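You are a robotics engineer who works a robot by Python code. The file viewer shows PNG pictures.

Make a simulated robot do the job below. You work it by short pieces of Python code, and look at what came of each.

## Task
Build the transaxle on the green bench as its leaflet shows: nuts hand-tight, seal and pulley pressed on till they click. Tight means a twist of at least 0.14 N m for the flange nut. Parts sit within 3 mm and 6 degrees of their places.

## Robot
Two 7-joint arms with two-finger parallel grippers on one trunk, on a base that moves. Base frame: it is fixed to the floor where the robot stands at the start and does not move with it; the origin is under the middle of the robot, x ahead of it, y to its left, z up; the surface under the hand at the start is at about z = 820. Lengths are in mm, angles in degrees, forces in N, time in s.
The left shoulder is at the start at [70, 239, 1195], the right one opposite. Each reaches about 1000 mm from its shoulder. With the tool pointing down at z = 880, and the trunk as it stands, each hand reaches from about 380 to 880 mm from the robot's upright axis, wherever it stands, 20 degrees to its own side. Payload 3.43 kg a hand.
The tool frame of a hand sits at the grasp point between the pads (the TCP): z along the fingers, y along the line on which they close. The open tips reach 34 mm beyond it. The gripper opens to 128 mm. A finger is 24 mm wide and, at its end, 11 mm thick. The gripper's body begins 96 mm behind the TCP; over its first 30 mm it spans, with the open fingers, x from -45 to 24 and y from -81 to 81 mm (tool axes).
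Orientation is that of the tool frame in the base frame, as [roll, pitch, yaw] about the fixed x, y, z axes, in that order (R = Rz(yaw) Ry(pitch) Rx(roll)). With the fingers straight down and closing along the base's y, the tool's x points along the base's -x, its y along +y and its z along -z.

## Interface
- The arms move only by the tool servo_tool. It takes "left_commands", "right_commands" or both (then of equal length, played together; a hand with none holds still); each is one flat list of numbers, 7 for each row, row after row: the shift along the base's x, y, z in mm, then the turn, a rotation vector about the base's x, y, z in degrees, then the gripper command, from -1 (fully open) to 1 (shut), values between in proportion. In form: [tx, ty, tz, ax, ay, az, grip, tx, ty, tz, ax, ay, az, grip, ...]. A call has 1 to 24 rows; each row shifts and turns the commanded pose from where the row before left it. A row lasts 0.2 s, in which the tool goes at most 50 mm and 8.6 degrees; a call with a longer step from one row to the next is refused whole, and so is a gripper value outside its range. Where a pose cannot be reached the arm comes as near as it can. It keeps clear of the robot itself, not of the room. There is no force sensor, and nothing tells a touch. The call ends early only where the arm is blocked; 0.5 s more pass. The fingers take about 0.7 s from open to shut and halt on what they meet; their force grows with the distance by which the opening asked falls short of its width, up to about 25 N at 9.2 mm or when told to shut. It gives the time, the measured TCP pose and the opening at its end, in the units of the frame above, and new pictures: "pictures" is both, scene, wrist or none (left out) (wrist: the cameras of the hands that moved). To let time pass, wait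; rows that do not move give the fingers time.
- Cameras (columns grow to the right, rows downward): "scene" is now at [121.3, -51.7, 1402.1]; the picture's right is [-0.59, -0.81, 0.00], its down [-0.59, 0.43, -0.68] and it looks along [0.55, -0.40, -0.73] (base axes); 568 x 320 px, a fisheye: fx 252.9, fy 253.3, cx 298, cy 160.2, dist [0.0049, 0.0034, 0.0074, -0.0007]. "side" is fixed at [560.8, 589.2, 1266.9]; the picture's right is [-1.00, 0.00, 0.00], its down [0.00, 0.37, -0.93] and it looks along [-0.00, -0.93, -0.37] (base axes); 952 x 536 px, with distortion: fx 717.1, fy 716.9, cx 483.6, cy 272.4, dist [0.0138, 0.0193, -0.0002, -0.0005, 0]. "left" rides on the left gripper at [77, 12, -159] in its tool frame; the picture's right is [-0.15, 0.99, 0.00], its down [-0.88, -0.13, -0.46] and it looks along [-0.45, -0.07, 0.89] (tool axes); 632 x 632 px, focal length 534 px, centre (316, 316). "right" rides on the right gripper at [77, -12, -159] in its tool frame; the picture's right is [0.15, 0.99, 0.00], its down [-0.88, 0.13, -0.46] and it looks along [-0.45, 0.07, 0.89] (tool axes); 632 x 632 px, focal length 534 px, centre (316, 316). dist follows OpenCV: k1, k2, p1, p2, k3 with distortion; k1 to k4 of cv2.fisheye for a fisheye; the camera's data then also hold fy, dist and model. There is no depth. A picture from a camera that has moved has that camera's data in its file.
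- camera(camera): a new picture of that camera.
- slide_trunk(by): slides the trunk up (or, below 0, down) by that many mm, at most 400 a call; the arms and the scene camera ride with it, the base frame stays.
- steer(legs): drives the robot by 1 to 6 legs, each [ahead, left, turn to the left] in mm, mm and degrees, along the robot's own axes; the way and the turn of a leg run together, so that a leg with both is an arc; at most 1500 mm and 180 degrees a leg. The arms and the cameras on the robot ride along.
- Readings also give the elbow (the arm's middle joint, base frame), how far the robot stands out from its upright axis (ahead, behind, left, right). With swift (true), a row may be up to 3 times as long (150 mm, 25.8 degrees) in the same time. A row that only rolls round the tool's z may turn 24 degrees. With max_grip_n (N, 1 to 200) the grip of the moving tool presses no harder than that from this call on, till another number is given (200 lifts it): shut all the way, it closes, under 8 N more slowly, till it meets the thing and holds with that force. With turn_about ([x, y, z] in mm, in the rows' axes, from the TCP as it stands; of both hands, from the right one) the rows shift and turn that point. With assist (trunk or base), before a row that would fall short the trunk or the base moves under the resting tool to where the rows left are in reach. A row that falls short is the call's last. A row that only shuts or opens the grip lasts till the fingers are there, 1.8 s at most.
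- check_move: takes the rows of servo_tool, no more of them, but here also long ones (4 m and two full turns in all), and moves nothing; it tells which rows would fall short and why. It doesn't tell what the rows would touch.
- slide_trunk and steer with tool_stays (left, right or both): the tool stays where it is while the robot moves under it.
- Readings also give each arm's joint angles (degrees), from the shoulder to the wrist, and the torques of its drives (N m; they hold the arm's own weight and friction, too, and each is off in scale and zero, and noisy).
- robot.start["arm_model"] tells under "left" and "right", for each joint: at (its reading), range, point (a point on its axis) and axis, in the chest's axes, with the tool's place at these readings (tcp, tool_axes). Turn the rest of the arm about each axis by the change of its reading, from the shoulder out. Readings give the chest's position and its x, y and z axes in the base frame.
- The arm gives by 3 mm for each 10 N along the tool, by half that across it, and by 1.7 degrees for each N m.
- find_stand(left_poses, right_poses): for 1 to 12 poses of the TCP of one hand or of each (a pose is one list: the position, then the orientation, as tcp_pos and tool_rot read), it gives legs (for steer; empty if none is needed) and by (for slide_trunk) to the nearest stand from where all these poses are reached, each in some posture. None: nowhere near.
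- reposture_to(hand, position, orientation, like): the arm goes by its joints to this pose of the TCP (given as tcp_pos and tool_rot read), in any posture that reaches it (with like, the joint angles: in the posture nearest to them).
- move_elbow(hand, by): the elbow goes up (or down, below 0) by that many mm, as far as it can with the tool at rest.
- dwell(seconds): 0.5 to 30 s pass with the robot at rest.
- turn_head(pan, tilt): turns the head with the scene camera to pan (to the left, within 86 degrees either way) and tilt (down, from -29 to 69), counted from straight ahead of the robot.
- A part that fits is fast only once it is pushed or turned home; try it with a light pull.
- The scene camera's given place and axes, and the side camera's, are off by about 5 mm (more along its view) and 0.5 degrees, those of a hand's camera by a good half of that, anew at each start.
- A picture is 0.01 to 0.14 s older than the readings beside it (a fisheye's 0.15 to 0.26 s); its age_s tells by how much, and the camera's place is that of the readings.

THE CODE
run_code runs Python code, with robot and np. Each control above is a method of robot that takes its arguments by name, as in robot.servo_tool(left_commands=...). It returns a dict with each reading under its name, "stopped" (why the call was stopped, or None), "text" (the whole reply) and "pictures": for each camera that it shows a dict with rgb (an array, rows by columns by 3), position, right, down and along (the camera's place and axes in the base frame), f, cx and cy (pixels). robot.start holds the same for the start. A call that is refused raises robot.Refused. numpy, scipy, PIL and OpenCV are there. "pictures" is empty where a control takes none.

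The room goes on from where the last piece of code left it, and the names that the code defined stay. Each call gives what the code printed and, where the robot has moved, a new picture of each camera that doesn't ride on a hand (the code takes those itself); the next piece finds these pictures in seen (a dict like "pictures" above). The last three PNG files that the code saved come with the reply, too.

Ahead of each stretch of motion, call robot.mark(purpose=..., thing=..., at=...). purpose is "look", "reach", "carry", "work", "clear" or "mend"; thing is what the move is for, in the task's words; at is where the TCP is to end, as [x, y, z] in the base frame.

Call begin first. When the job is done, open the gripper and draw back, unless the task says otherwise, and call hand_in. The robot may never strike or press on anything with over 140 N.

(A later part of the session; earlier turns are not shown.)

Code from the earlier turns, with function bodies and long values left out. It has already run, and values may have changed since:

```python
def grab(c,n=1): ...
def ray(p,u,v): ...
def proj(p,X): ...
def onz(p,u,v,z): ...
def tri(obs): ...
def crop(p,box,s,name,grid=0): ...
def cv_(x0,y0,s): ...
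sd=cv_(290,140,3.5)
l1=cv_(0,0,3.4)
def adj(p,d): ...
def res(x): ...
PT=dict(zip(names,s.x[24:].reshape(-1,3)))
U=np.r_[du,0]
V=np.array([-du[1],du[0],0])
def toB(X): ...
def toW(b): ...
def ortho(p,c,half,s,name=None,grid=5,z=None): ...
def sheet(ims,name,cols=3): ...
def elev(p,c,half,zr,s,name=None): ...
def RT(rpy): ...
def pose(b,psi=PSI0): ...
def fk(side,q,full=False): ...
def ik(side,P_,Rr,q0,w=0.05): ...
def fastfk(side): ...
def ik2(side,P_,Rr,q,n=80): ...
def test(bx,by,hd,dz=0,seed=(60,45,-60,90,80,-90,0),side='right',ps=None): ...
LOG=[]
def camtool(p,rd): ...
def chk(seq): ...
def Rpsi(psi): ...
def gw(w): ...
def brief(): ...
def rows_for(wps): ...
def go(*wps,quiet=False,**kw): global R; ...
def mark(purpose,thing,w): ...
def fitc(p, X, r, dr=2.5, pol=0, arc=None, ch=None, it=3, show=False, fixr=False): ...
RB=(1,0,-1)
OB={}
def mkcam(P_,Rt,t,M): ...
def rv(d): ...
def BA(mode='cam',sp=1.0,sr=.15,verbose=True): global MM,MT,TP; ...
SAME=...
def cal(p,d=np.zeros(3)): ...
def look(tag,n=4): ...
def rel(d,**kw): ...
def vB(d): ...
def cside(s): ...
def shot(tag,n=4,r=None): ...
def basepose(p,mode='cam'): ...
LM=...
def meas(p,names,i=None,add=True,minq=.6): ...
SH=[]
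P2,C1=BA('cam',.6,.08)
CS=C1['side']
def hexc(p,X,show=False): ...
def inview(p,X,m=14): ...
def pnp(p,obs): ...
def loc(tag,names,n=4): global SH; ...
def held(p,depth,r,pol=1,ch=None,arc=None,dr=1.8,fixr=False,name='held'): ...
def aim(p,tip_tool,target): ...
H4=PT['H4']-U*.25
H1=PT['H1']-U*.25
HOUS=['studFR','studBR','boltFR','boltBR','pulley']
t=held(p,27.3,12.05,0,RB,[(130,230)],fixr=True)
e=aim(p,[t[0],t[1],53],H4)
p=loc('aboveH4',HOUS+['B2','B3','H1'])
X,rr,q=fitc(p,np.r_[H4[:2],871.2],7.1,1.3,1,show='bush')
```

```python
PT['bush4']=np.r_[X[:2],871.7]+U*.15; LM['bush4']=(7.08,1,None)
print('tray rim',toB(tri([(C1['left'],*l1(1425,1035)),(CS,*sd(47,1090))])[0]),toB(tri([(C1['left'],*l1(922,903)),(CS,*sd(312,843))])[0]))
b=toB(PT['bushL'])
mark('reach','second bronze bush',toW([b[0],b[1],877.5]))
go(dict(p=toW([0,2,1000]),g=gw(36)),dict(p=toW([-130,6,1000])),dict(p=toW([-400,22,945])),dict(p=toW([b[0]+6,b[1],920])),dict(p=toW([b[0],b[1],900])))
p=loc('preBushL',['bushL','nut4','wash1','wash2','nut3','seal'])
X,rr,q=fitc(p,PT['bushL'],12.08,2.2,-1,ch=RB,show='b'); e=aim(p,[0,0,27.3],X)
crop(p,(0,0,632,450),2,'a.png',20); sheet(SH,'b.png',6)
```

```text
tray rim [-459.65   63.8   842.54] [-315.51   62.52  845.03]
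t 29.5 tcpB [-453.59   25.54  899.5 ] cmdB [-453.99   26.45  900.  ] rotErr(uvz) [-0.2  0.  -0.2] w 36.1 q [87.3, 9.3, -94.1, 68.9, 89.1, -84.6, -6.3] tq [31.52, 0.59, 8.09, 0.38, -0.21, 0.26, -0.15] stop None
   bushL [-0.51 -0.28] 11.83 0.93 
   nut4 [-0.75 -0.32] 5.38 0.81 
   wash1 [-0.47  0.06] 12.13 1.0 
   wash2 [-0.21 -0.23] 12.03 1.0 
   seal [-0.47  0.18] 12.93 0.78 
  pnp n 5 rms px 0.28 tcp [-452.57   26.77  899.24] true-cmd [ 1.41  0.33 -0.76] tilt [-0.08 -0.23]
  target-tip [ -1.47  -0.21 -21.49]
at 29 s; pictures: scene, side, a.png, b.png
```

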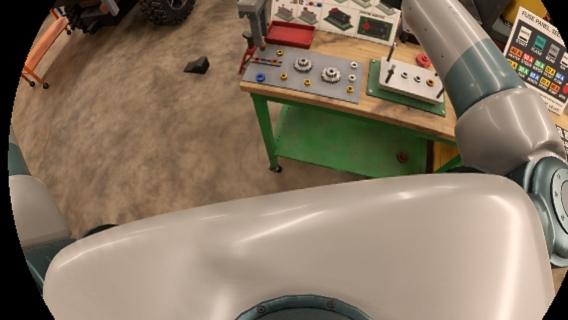

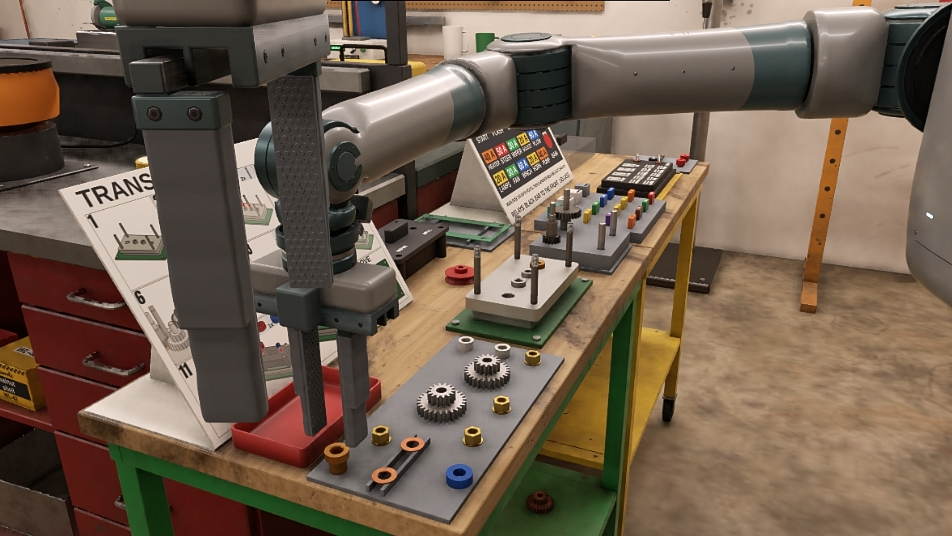

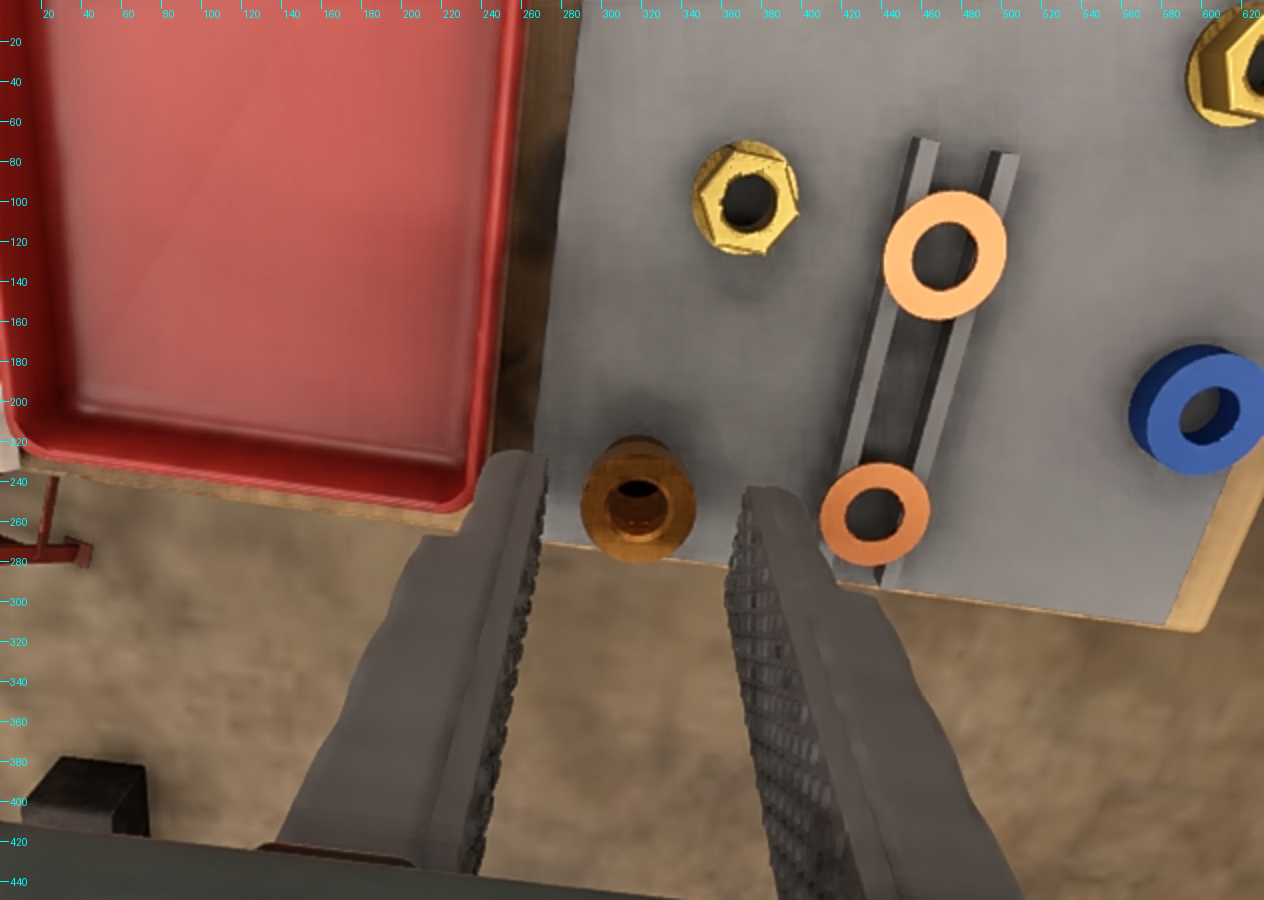

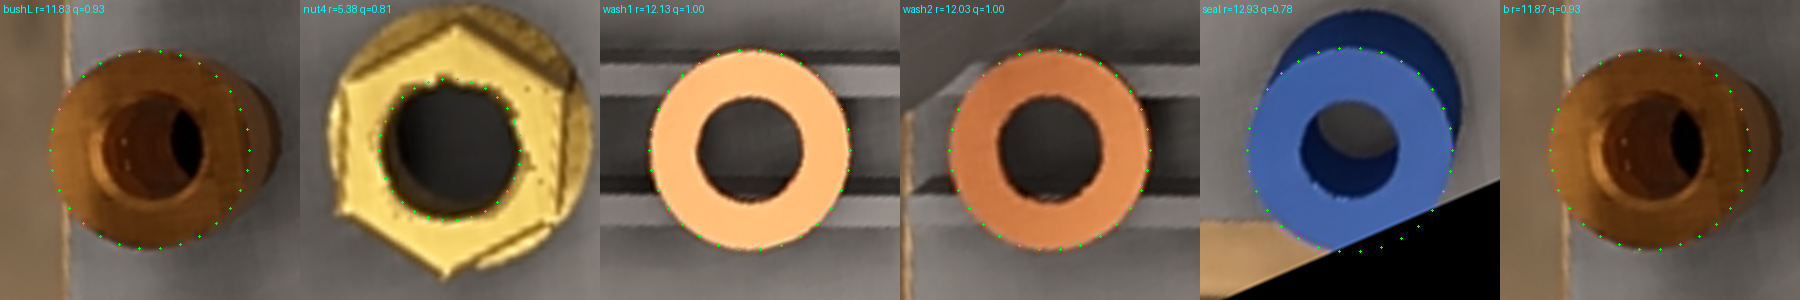

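```python
go(rel([-1.0,-.2,-22.3],n=2))
p=loc('atBushL',['nut4','wash1','wash2'])
X,rr,q=fitc(p,PT['bushL'],12.08,2.2,-1,ch=RB,arc=[(60,300)],show='b'); e=aim(p,[0,0,27.3],X); print(rr,q)
if q[1]>.6 and np.abs(e[:2]).max()<2:
    go(dict(g=1.0))
    p=loc('gripBushL',['nut4','wash1','wash2']); dep=p['tcp'][2]-PT['bushL'][2]; print('depth',dep)
    h=toB(H1); mark('carry','second bronze bush',toW([h[0],h[1],899]))
    go(rel([0,0,45]),dict(p=toW([-400,22,965])),dict(p=toW([-150,4,1000])),dict(p=toW([h[0]-12,h[1],995])),dict(p=toW([h[0],h[1],975])))
    p=loc('overH1',['bush4','B2','B3','H1','studFL','studBL']); t=held(p,dep,12.05,0,RB,[(130,230)],fixr=True); e=aim(p,[t[0],t[1],dep+25.7],H1)
crop(p,(0,0,632,450),2,'a.png',20); sheet(SH,'b.png',7)
```

```text
t 30.3 tcpB [-456.15   26.38  877.2 ] cmdB [-454.99   26.25  877.7 ] rotErr(uvz) [-0.3  0.  -0.2] w 36.1 q [85.5, 8.7, -94.5, 67.8, 87.8, -83.4, -6.7] tq [31.27, -1.25, 8.56, 0.67, -0.06, 0.21, -0.16] stop None
   nut4 [-0.89  0.28] 5.38 0.79 
   wash1 [-0.59  0.7 ] 12.1 1.0 
   wash2 [-0.38  0.38] 12.04 1.0 
  pnp n 3 rms px 0.38 tcp [-454.78   26.68  877.93] true-cmd [0.2  0.43 0.23] tilt [-0.06 -0.3 ]
  target-tip [ 0.74 -0.01 -0.19]
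11.880677660992507 (0.04840522510187917, 0.9375)
t 30.8 tcpB [-456.13   27.59  878.7 ] cmdB [-454.99   26.25  877.7 ] rotErr(uvz) [-0.3 -0.1 -0.2] w 22.9 q [85.5, 8.6, -94.5, 67.4, 87.9, -83.5, -7.0] tq [31.08, -0.95, 9.0, 0.36, -0.08, 0.28, -0.2] stop None
   nut4 [-0.4   0.26] 5.43 0.8 
   wash1 [-0.09  0.33] 12.19 1.0 
   wash2 [-0.29  0.03] 12.13 1.0 
  pnp n 3 rms px 0.32 tcp [-455.12   27.53  878.16] true-cmd [-0.13  1.28  0.46] tilt [ 0.05 -0.31]
depth 27.70977989652738
t 34.4 tcpB [-66.1    2.09 973.9 ] cmdB [-65.76   1.52 975.  ] rotErr(uvz) [-0.3  0.  -0.2] w 22.9 q [94.5, 62.3, -92.4, 117.3, 92.6, -90.4, -11.1] tq [20.28, -1.59, 8.7, 0.2, -0.08, 0.28, -0.11] stop None
   B2 [-0.09 -0.  ] 6.45 0.67 
   B3 [ 0.41 -0.21] 6.51 0.71 
   H1 [ 0.14 -0.38] 9.45 0.82 
   studFL [-0.23 -0.53] 3.97 0.57 REJ
   studBL [-0.71 -0.52] 3.99 1.0 
  pnp n 4 rms px 0.49 tcp [-65.6    2.52 973.18] true-cmd [ 0.16  1.   -1.82] tilt [-0.08 -0.36]
  held held tool xyz [ 0.42 -0.1  27.71] r 12.05 q 1.0
  target-tip [ -0.5   -0.77 -55.99]
at 34 s; pictures: scene, side, a.png
```

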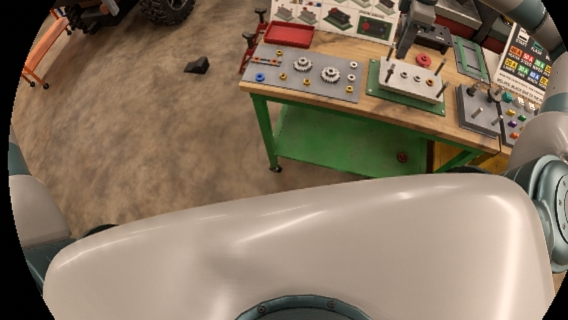

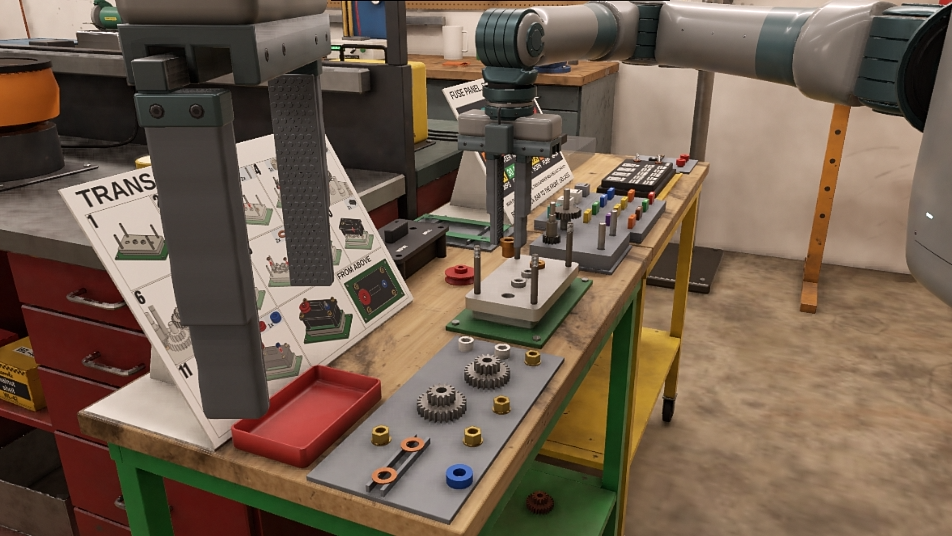

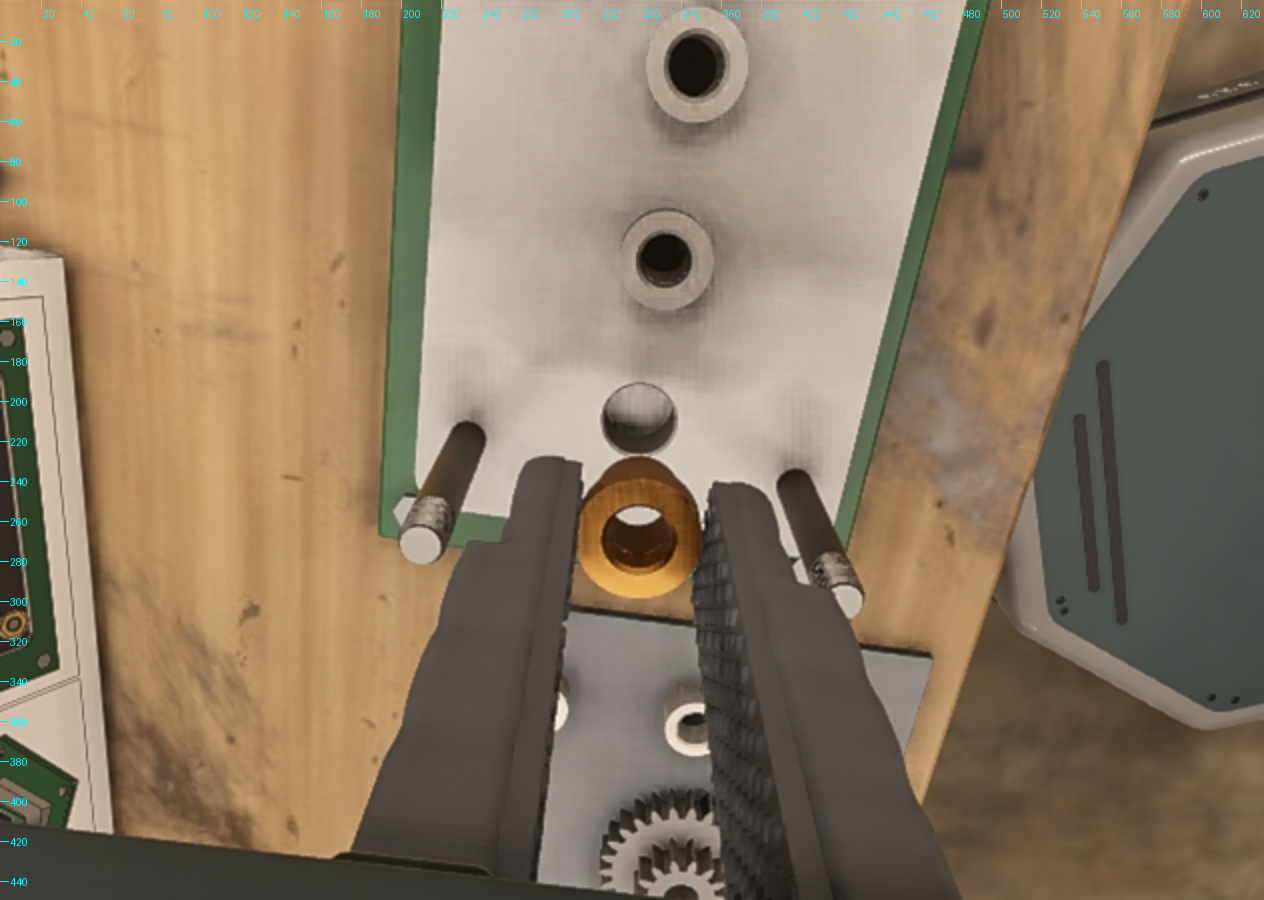

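```python
P2,C1=BA('cam',.6,.08,verbose=False); PT.update(P2); CS=C1['side']; print(MT)
i=len(LOG)-1; p=pnp(LOG[i],{n:uv for (j,n),uv in OB.items() if j==i}); SH=[]
for n in['B2','B3']:
    X,rr,q=fitc(p,PT[n],11,1.5,0,show=n); print(n,toB(X),rr,q,toB(PT[n]))
    X,rr,q=fitc(p,PT[n],5.9,.8,1,show=n); print(n,toB(X),rr,q)
X,rr,q=fitc(p,PT['H1'],9.9,.6,1,show='H1'); print(toB(X),rr,q,toB(PT['H1']))
X,rr,q=fitc(p,PT['studBL'],4,1,-1,show='BL'); print(toB(X),rr,q,toB(PT['studBL']))
sheet(SH,'b.png',6)
H1=PT['H1']-U*.3
e=aim(p,[t[0],t[1],dep+25.7],H1)
go(rel([e[0]*.6,e[1]*.6,-53],step=27))
p=loc('hovH1',['B2','B3','studFL','studBL']); t=held(p,dep,12.05,0,RB,[(130,230)],fixr=True); e=aim(p,[t[0],t[1],dep+25.7],H1)
crop(p,(0,0,632,450),2,'a.png',20)
```

```text
[  75.67  -12.43 -158.09]
  pnp n 4 rms px 0.22 tcp [-65.54   2.39 974.17] true-cmd [ 0.22  0.87 -0.83] tilt [ 0.01 -0.31]
B2 [-25.56   0.91 871.  ] 11.008819648908277 (0.04959322717929204, 0.8222222222222222) [-25.35   1.39 871.  ]
B2 [-25.45   1.05 871.  ] 6.067635845904234 (0.04605759930827347, 0.9)
B3 [ 15.21   0.66 871.06] 11.01632527010873 (0.04803821577763845, 0.9555555555555556) [ 15.45   1.2  871.06]
B3 [ 15.2    0.7  871.06] 6.063595529300741 (0.04706311476721581, 1.0)
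[-65.38   1.46 863.71] 9.436249680179436 (0.10153944728284081, 0.8222222222222222) [-65.47   1.54 863.71]
[-76.68  44.37 935.63] 3.9879183593195333 (0.04961360185180852, 1.0) [-76.58  44.45 935.63]
  target-tip [ -0.65  -0.66 -57.05]
t 35.3 tcpB [-66.47   0.94 924.4 ] cmdB [-66.15   1.12 922.  ] rotErr(uvz) [-0.3 -0.1 -0.1] w 22.9 q [89.3, 62.2, -94.0, 117.3, 87.6, -86.0, -10.9] tq [19.84, 0.12, 8.85, 0.64, -0.07, 0.32, -0.18] stop None
   B2 [ 0.38 -0.16] 6.08 1.0 
   B3 [ 0.18 -0.24] 6.08 1.0 
   studFL [0.4  0.04] 4.0 0.33 REJ
   studBL [ 0.38 -0.08] 3.93 0.64 
  pnp n 3 rms px 0.2 tcp [-66.15   1.61 923.62] true-cmd [-0.01  0.49  1.62] tilt [ 0.   -0.28]
  held held tool xyz [ 0.59 -0.08 27.71] r 12.05 q 1.0
  target-tip [-0.2   0.11 -6.5 ]
at 35 s; pictures: scene, side, b.png, a.png
```

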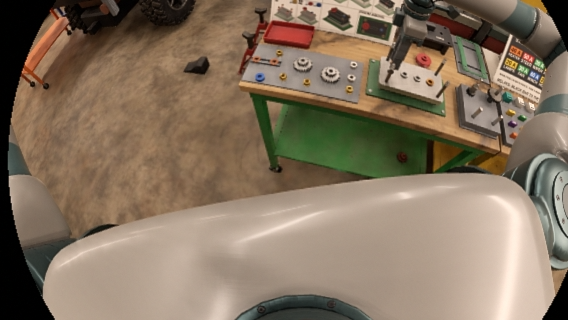

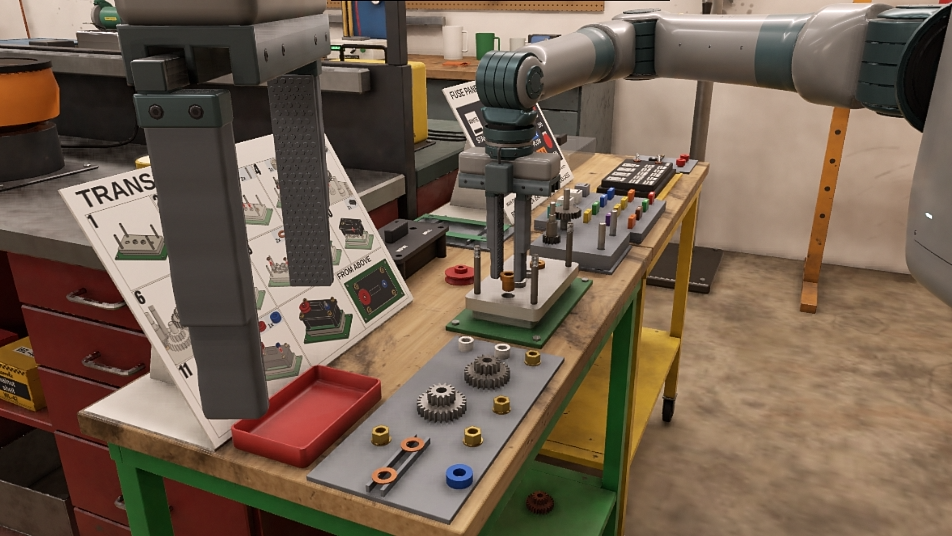

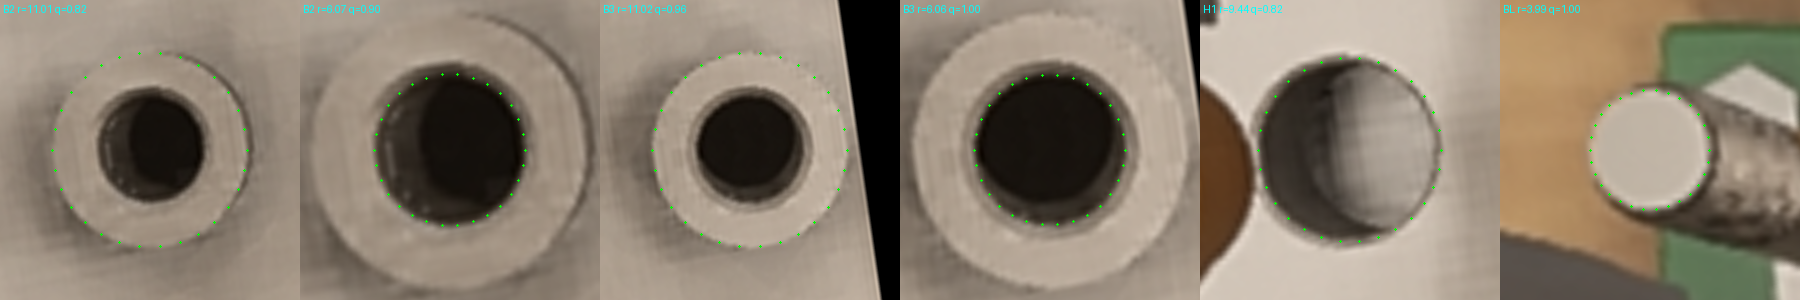

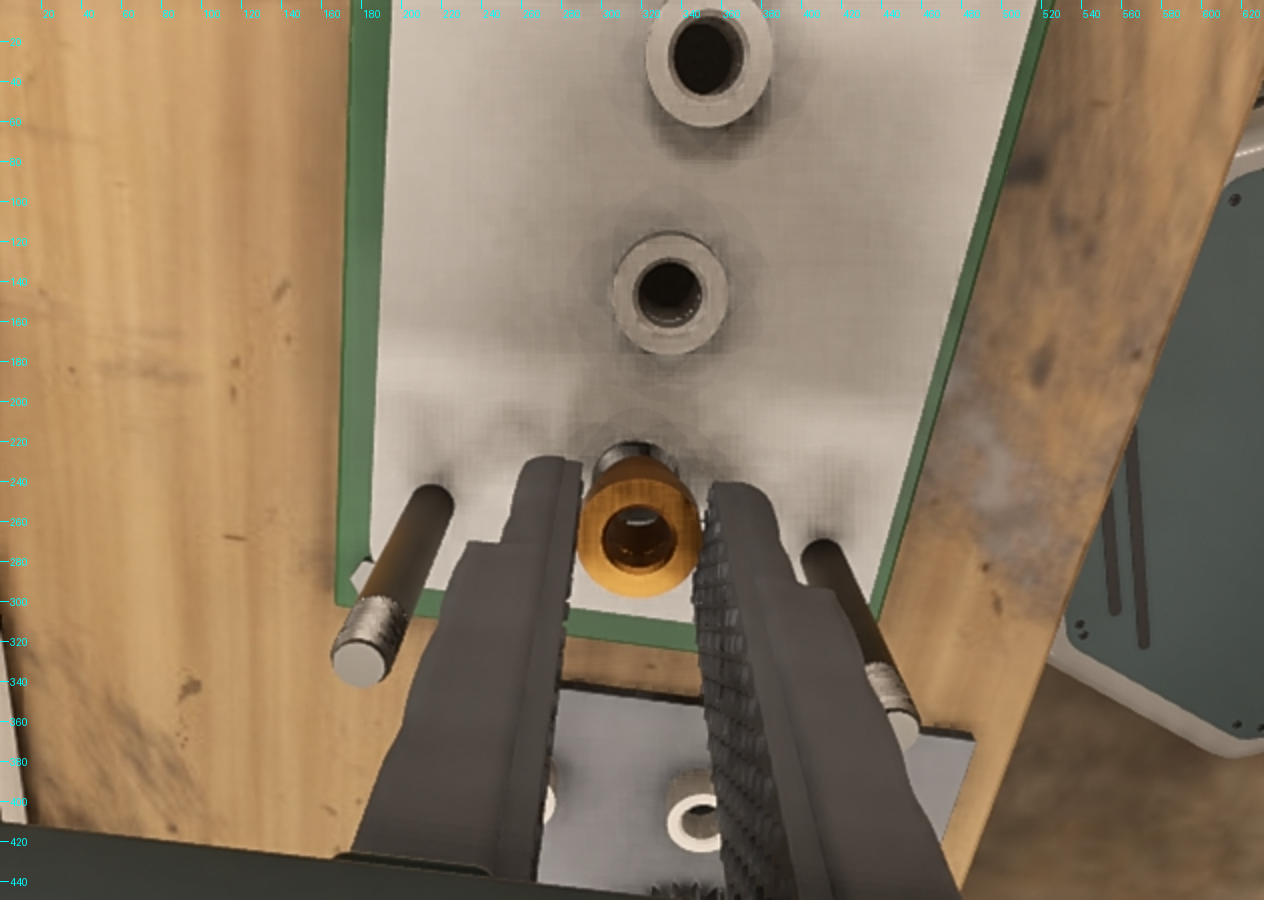

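```python
mark('work','second bronze bush',toW([-66,1.4,899.3]))
go(rel([-.1,0,-11.5],n=2))
p=loc('inH1',['B2','B3','studBL']); t=held(p,dep,12.05,0,RB,[(130,230)],fixr=True); e=aim(p,[t[0],t[1],dep+25.7],H1)
if e[2]>3.3 and abs(t[0]-.55)<.4:
    go(rel([0,0,-(17.65-e[2])-1.5],n=3))
    p=loc('seatH1',['B2','B3','studBL']); t=held(p,dep,12.05,0,RB,[(130,230)],fixr=True); e=aim(p,[t[0],t[1],dep+25.7],H1)
crop(p,(150,100,500,400),3,'a.png',20)
```

```text
t 36.2 tcpB [-67.87   2.4  911.1 ] cmdB [-66.25   1.12 910.5 ] rotErr(uvz) [-0.2 -0.2 -0.1] w 22.9 q [87.9, 62.0, -94.4, 117.1, 86.3, -84.9, -10.8] tq [19.93, -0.31, 8.74, 0.73, -0.21, 0.23, -0.1] stop None
   B2 [-0.58  0.55] 6.12 1.0 
   B3 [0.04 0.71] 6.67 0.76 
   studBL [-1.07  1.  ] 3.97 0.62 
  pnp n 3 rms px 0.32 tcp [-66.8    1.43 910.23] true-cmd [-0.55  0.31 -0.27] tilt [ 0.06 -0.25]
  held held tool xyz [ 0.6  -0.09 27.71] r 12.05 q 1.0
  target-tip [0.37 0.26 6.89]
t 37.1 tcpB [-66.73   1.05 899.4 ] cmdB [-66.25   1.12 898.24] rotErr(uvz) [-0.1  0.1 -0.2] w 22.9 q [86.7, 62.0, -94.7, 117.1, 85.0, -83.8, -10.7] tq [18.35, 0.74, 7.62, 1.01, 0.33, -0.17, -0.15] stop None
   B2 [ 0.19 -0.4 ] 6.08 1.0 
   B3 [0.11 0.04] 6.53 0.69 
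   studBL [ 0.47 -0.3 ] 3.92 0.58 REJ
  pnp n 2 rms px 0.49 tcp [-66.43   1.08 898.53] true-cmd [-0.18 -0.04  0.28] tilt [-0.17 -0.12]
  held held tool xyz [ 0.56 -0.07 27.71] r 12.05 q 1.0
  target-tip [ 0.26  0.49 18.59]
at 37 s; pictures: scene, side, a.png
```

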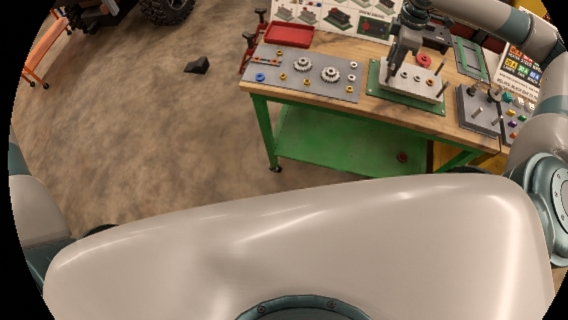

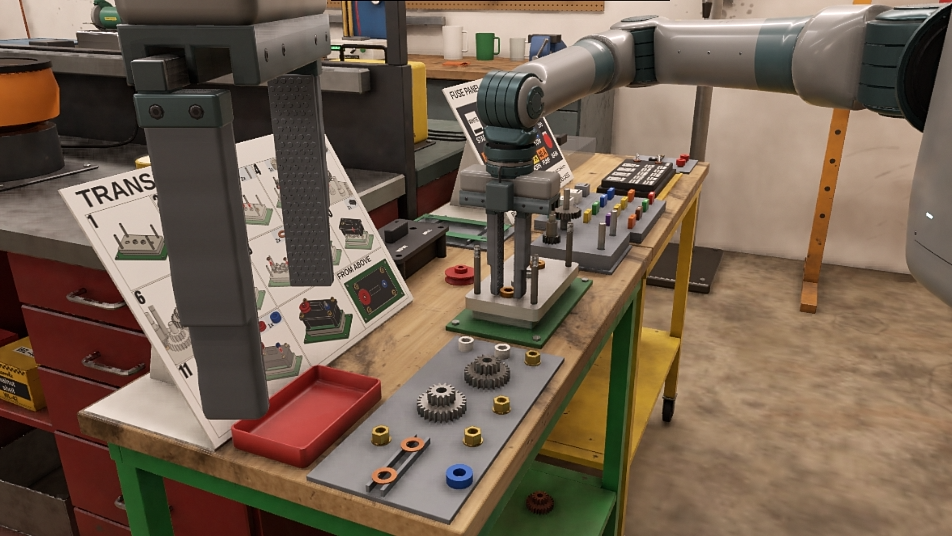

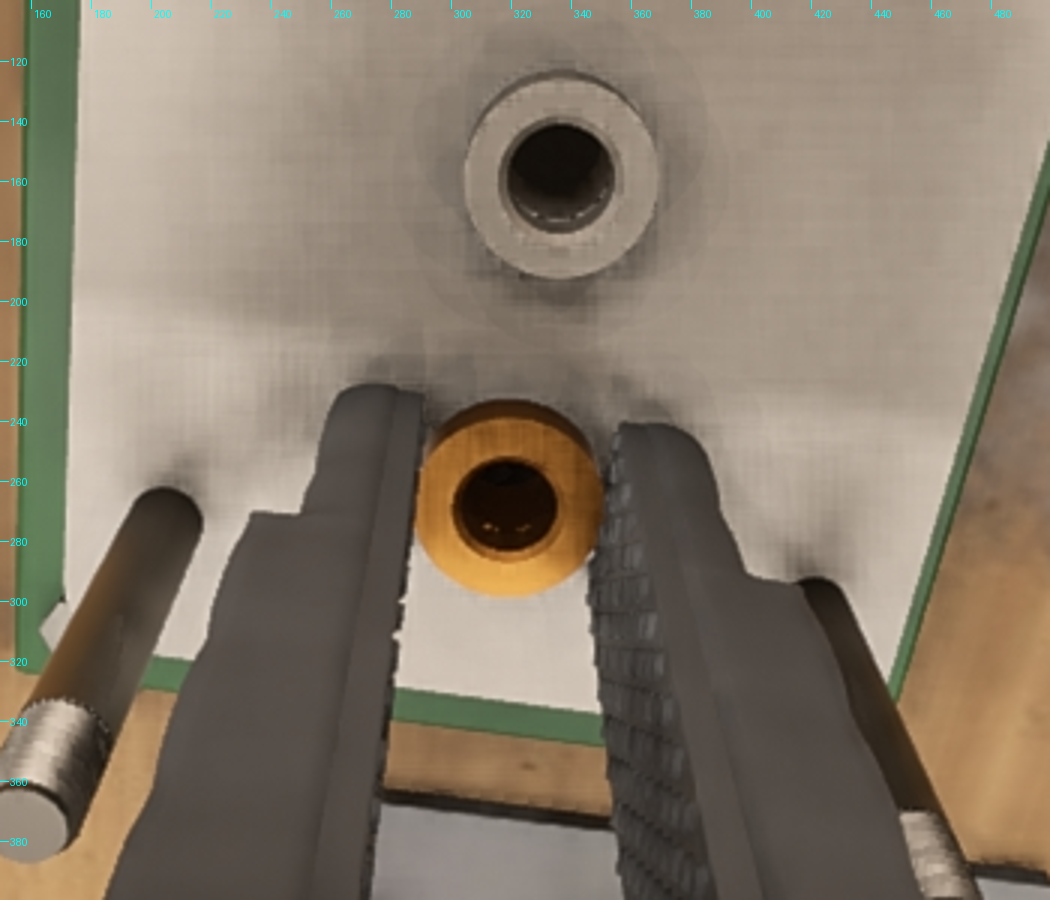

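```python
for k in [k for k in OB if k[1]=='B3' and LOG[k[0]]['tag'] in('inH1','seatH1')]: del OB[k]
mark('clear','second bronze bush',toW([-60,0,995]))
go(rel([0,0,1],g=gw(34)),rel([0,0,1]),rel([0,0,46]),dict(p=toW([-55,0,990])),quiet=True)
p=loc('aboveH1',['B2','B3','studBL','studFL'])
X,rr,q=fitc(p,np.r_[H1[:2],871.7],7.08,1.3,1,show='bush'); print(toB(X),rr,q); PT['bush1']=X; LM['bush1']=(7.08,1,None); OB[len(LOG)-1,'bush1']=proj(p,X)[0]
SAME.append(['bush1','bush4'])
b=toB(PT['pinA']); mark('reach','first pin',toW([b[0],b[1],910]))
go(dict(p=toW([100,-25,995]),g=gw(26)),dict(p=toW([b[0]-10,b[1]+3,975])),dict(p=toW([b[0],b[1],950])))
LM.update(pinA=(4.9,-1,None),pinB=(4.9,-1,None),inshaft=(3.6,-1,None),axle=(4.9,-1,None))
p=look('prePinA'); SH=[]
for n in['pinA','pinB','inshaft','axle']:
    X,rr,q=fitc(p,PT[n],LM[n][0],2,-1,show=n); print(n,toB(X),toB(PT[n]),rr,q)
crop(p,(0,0,632,450),2.4,'a.png',20); sheet(SH,'b.png',4)
```

```text
B2 [0.39 0.17] 6.55 0.7 
   B3 [0.48 0.1 ] 6.55 0.7 
   studBL [-0.19  0.23] 3.95 0.6 
   studFL [1.18 1.02] 3.48 0 REJ
  pnp n 3 rms px 0.13 tcp [-56.87  -1.13 991.12] true-cmd [-1.87 -1.13  1.12] tilt [-0.19 -0.13]
[-66.02   0.92 871.7 ] 6.997533008748955 (0.04915071472843158, 1.0)
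t 40.6 tcpB [211.55 -58.97 949.5 ] cmdB [211.19 -59.93 950.  ] rotErr(uvz) [-0.2  0.2 -0.2] w 25.9 q [93.6, 100.4, -94.4, 121.6, 89.2, -89.6, -44.9] tq [7.22, -1.63, 8.53, 0.23, 0.0, 0.28, -0.1] stop None
pinA [210.5  -59.62 898.16] [211.19 -59.93 898.16] 4.993116700163613 (0.10347197722459223, 0.7444444444444445)
pinB [291.08 -60.37 898.15] [292.4  -59.84 898.15] 5.039985086724256 (0.054089253073572596, 0.9555555555555556)
inshaft [211.09  30.97 924.12] [211.54  29.75 924.12] 3.8398271654399343 (0.144543846789019, 0.7222222222222222)
axle [290.42  30.77 927.71] [292.02  29.48 927.71] 4.378126740641378 (0.15864409348637132, 0.3333333333333333)
at 41 s; pictures: scene, side, a.png, b.png
```

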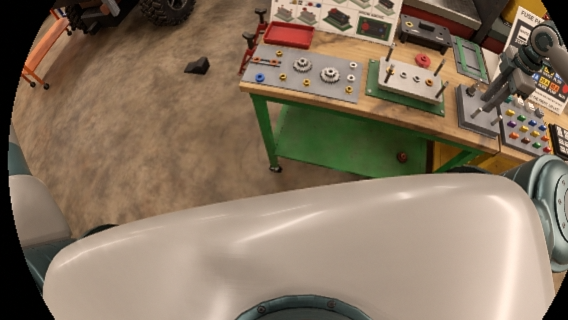

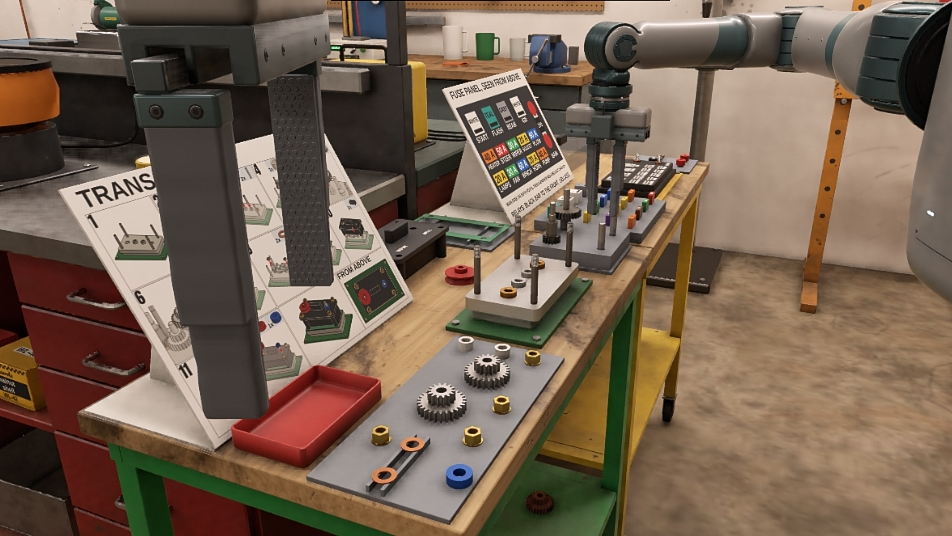

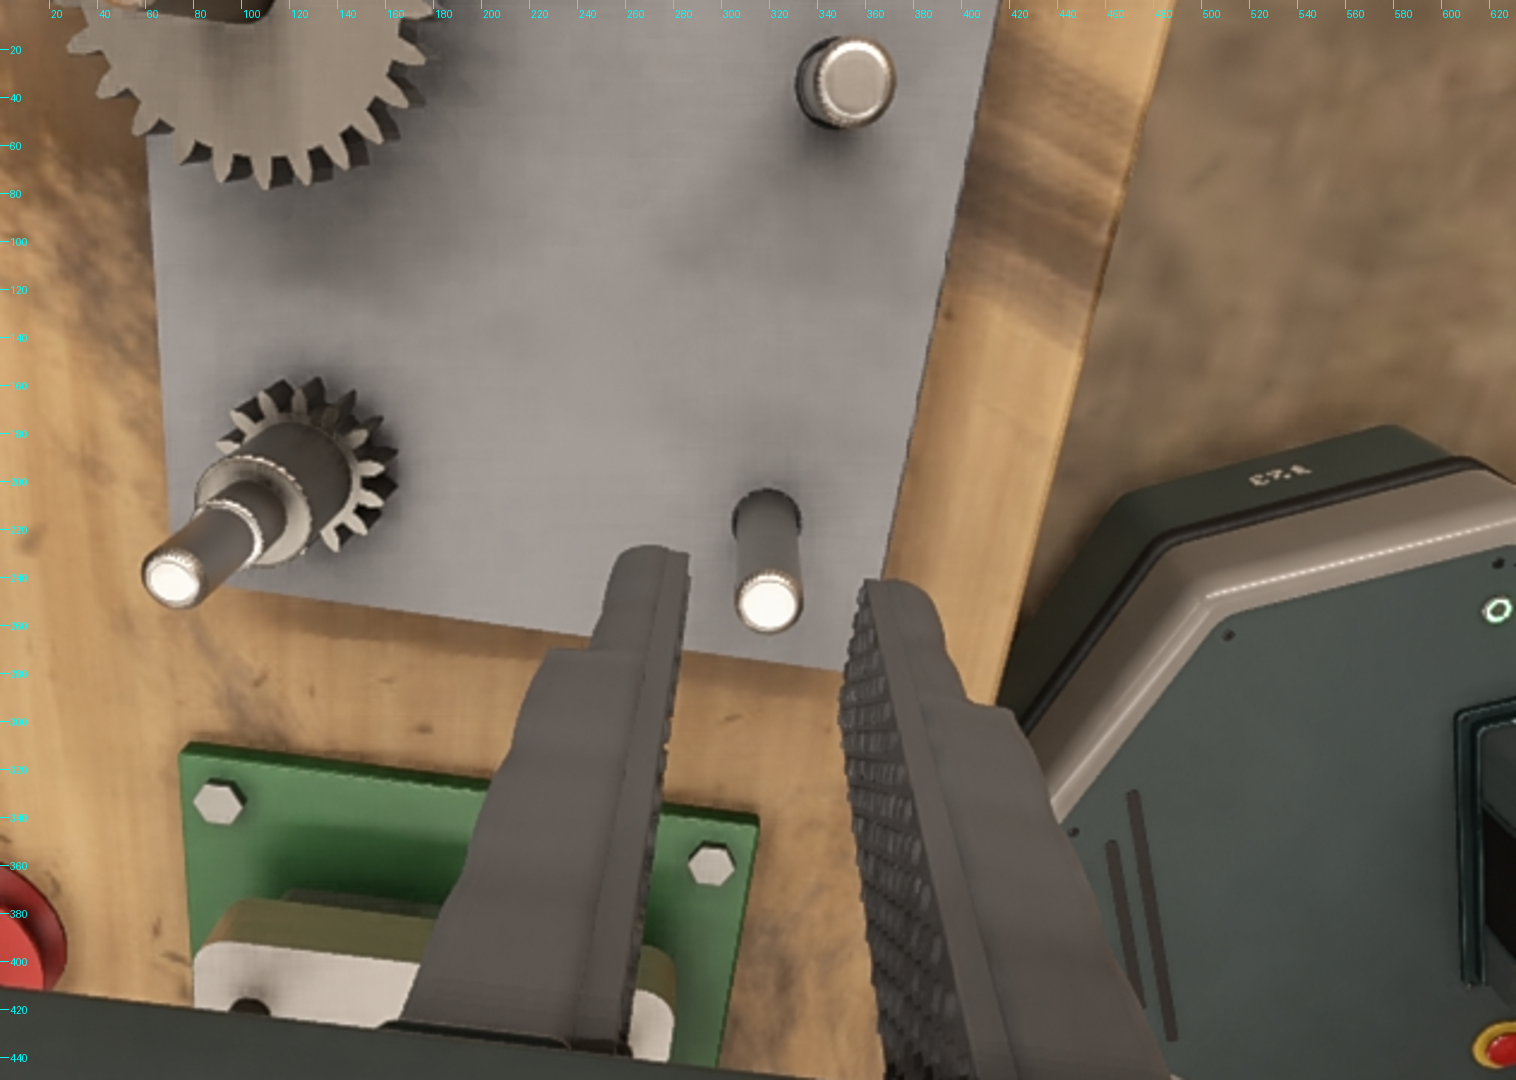

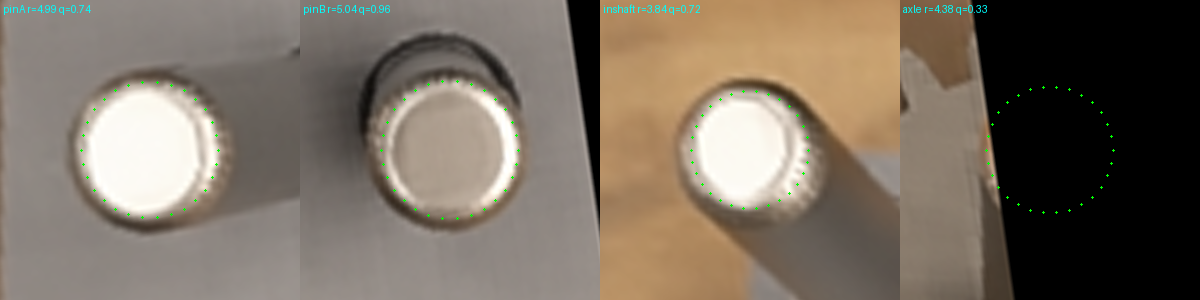

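```python
SH=[]
meas(p,['boltFR','boltBR']); 
XA,rr,q=fitc(p,PT['pinA']-U*1.1+V*.3,4.1,.6,-1,show='A'); print(toB(XA),rr,q)
XH,rr,q=fitc(p,np.r_[XA[:2],853],6.8,1.5,1,arc=[(-80,80)],show='hole'); print(toB(XH),rr,q)
e=aim(p,[0,0,12],XA)
go(rel([e[0]*.7,e[1]*.7,e[2]-.5],n=2))
p=look('atPinA'); X,rr,q=fitc(p,XA,4.1,1.2,-1,show='A'); print(rr,q); e=aim(p,[0,0,12],X)
if np.abs(e[:2]).max()<2 and q[1]>.5:
    go(dict(g=1.0)); p=look('gripPinA'); dep=p['tcp'][2]-898.15; print('dep',dep); t=held(p,dep,4.1,-1,dr=1)
    mark('carry','first pin',toW([-25.5,1.1,925]))
    go(rel([0,0,12]),rel([0,0,50],n=2))
    p=look('liftPinA'); t=held(p,dep,4.1,-1,dr=1)
    s1=cside(grab('side',4)); elev(s1,p['tcp'],30,(840,980),7,'c.png')
crop(p,(150,100,500,400),3,'a.png',20); sheet(SH,'b.png',7)
```

```text
boltFR [-0.9   0.71] 86.31 1.0 
   boltBR [-0.94  1.32] 88.05 1.0 
[209.77 -59.95 898.16] 4.398698874783942 (0.15039704500859097, 0.7444444444444445)
[210.8  -59.66 853.  ] 7.138647798813684 (0.049826559105320634, 0.9629629629629629)
  target-tip [ -1.51  -0.98 -39.42]
t 41.6 tcpB [210.41 -59.36 909.  ] cmdB [210.14 -60.62 910.08] rotErr(uvz) [-0.3  0.1 -0.2] w 25.9 q [89.9, 99.8, -98.0, 121.2, 85.9, -83.1, -44.5] tq [7.13, 0.1, 8.81, 1.09, -0.13, 0.33, -0.16] stop None
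4.6018074190945715 (0.14359028408470254, 0.7111111111111111)
  target-tip [-0.57 -0.36  1.  ]
t 42.2 tcpB [210.23 -59.44 908.9 ] cmdB [210.14 -60.62 910.08] rotErr(uvz) [-0.3  0.1 -0.2] w 10.9 q [89.9, 99.8, -98.0, 121.2, 86.0, -83.1, -44.5] tq [6.57, -1.15, 8.11, 1.21, -0.11, 0.25, -0.08] stop None
dep 10.925113881385755
  held held tool xyz [-0.22 -0.04 10.93] r 4.26 q 0.86
t 43.3 tcpB [210.2  -59.13 960.3 ] cmdB [210.14 -60.62 960.08] rotErr(uvz) [-0.3  0.1 -0.2] w 10.9 q [92.0, 100.4, -91.1, 121.7, 90.3, -90.9, -44.8] tq [7.33, -1.96, 8.77, 0.36, 0.01, 0.19, -0.12] stop None
  held held tool xyz [-0.2  -0.01 10.93] r 4.27 q 0.84
at 43 s; pictures: scene, side, c.png, a.png
```

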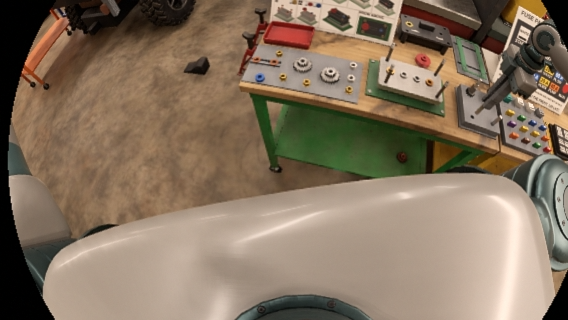

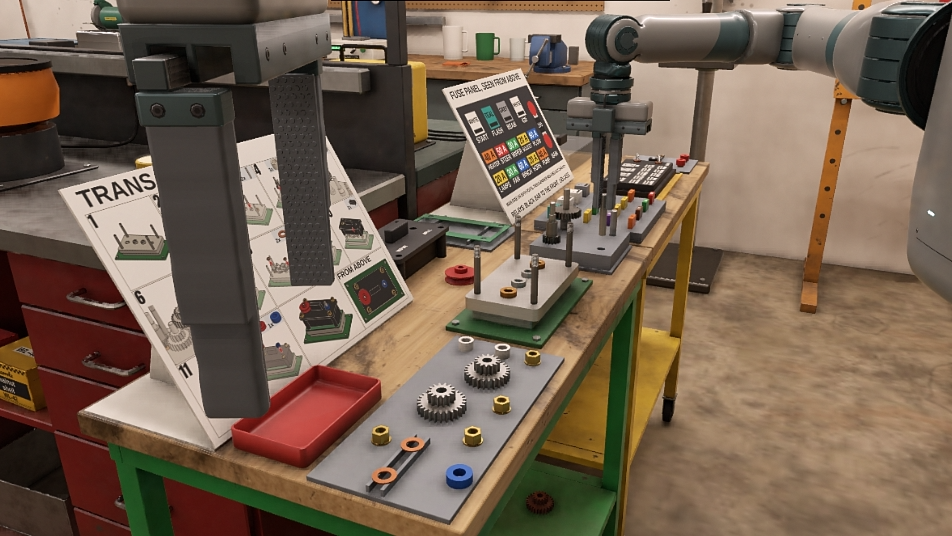

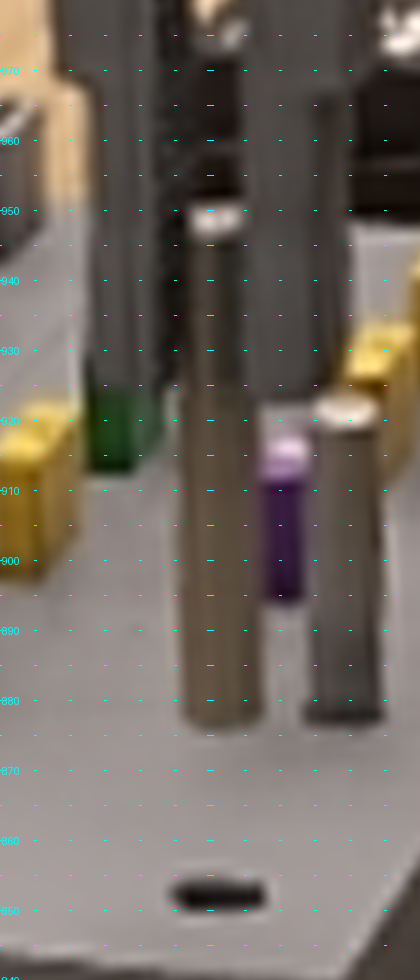

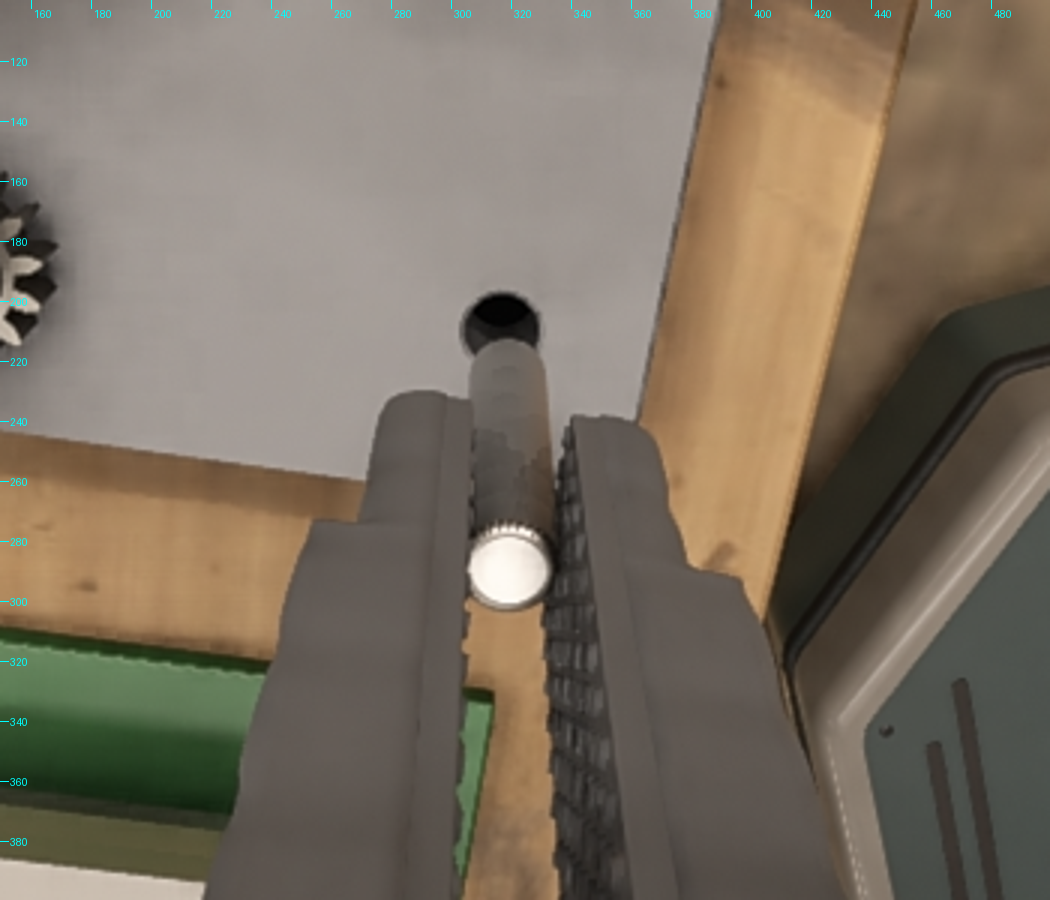

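```python
SH=[]
tb=held(p,dep+72-1.5,5.75,0,arc=[(-85,-45),(-30,30),(45,85)],fixr=True,dr=1.5,name='bottom'); tt=held(p,dep+1.5,5.75,0,arc=[(130,230)],fixr=True,dr=1.2,name='topedge')
B2=toW([-25.55,1.05,871.0]);B3=toW([15.2,.8,871.0])
go(dict(p=toW([185,-50,1005])),dict(p=toW([120,-22,1035])),dict(p=toW([40,0,1033])),dict(p=toW([-15,1,1005])),dict(p=toW([-25.55,1.05,985])),dict(p=toW([-25.55,1.05,962])))
S0=SH; p=loc('hovB2',['bush4','B3','studFL','studBL','bush1']); SH+=S0
tb=held(p,dep+72-1.5,5.75,0,arc=[(-85,-45),(-30,30),(45,85)],fixr=True,dr=1.5,name='bottom'); e=aim(p,[tb[0],tb[1],dep+72],B2)
crop(p,(0,0,632,450),2.4,'a.png',20); sheet(SH,'b.png',4)
```

```text
held bottom tool xyz [ 0.96 -0.02 81.42] r 5.75 q 0.98
  held topedge tool xyz [ 0.81  0.06 12.42] r 5.75 q 0.88
t 45.9 tcpB [-24.86   1.95 962.1 ] cmdB [-25.55   1.05 962.  ] rotErr(uvz) [-0.3  0.1 -0.2] w 10.9 q [90.0, 67.9, -89.3, 118.5, 90.4, -90.5, -15.4] tq [18.71, 0.07, 8.5, -0.01, -0.06, 0.32, -0.22] stop None
   bush4 [0.35 0.29] 7.17 0.87 
   B3 [ 0.12 -0.06] 6.08 0.97 
   studFL [-0.46  0.17] 3.98 0.5 REJ
   studBL [0.14 0.32] 3.92 0.6 
   bush1 [0.16 0.37] 6.92 0.22 REJ
  pnp n 3 rms px 0.3 tcp [-24.55   1.37 961.16] true-cmd [ 1.    0.32 -0.84] tilt [-0.17 -0.33]
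  held bottom tool xyz [ 1.83  0.42 81.42] r 5.75 q 0.67
  target-tip [-2.58  0.58 -7.23]
at 46 s; pictures: scene, side, a.png, b.png
```

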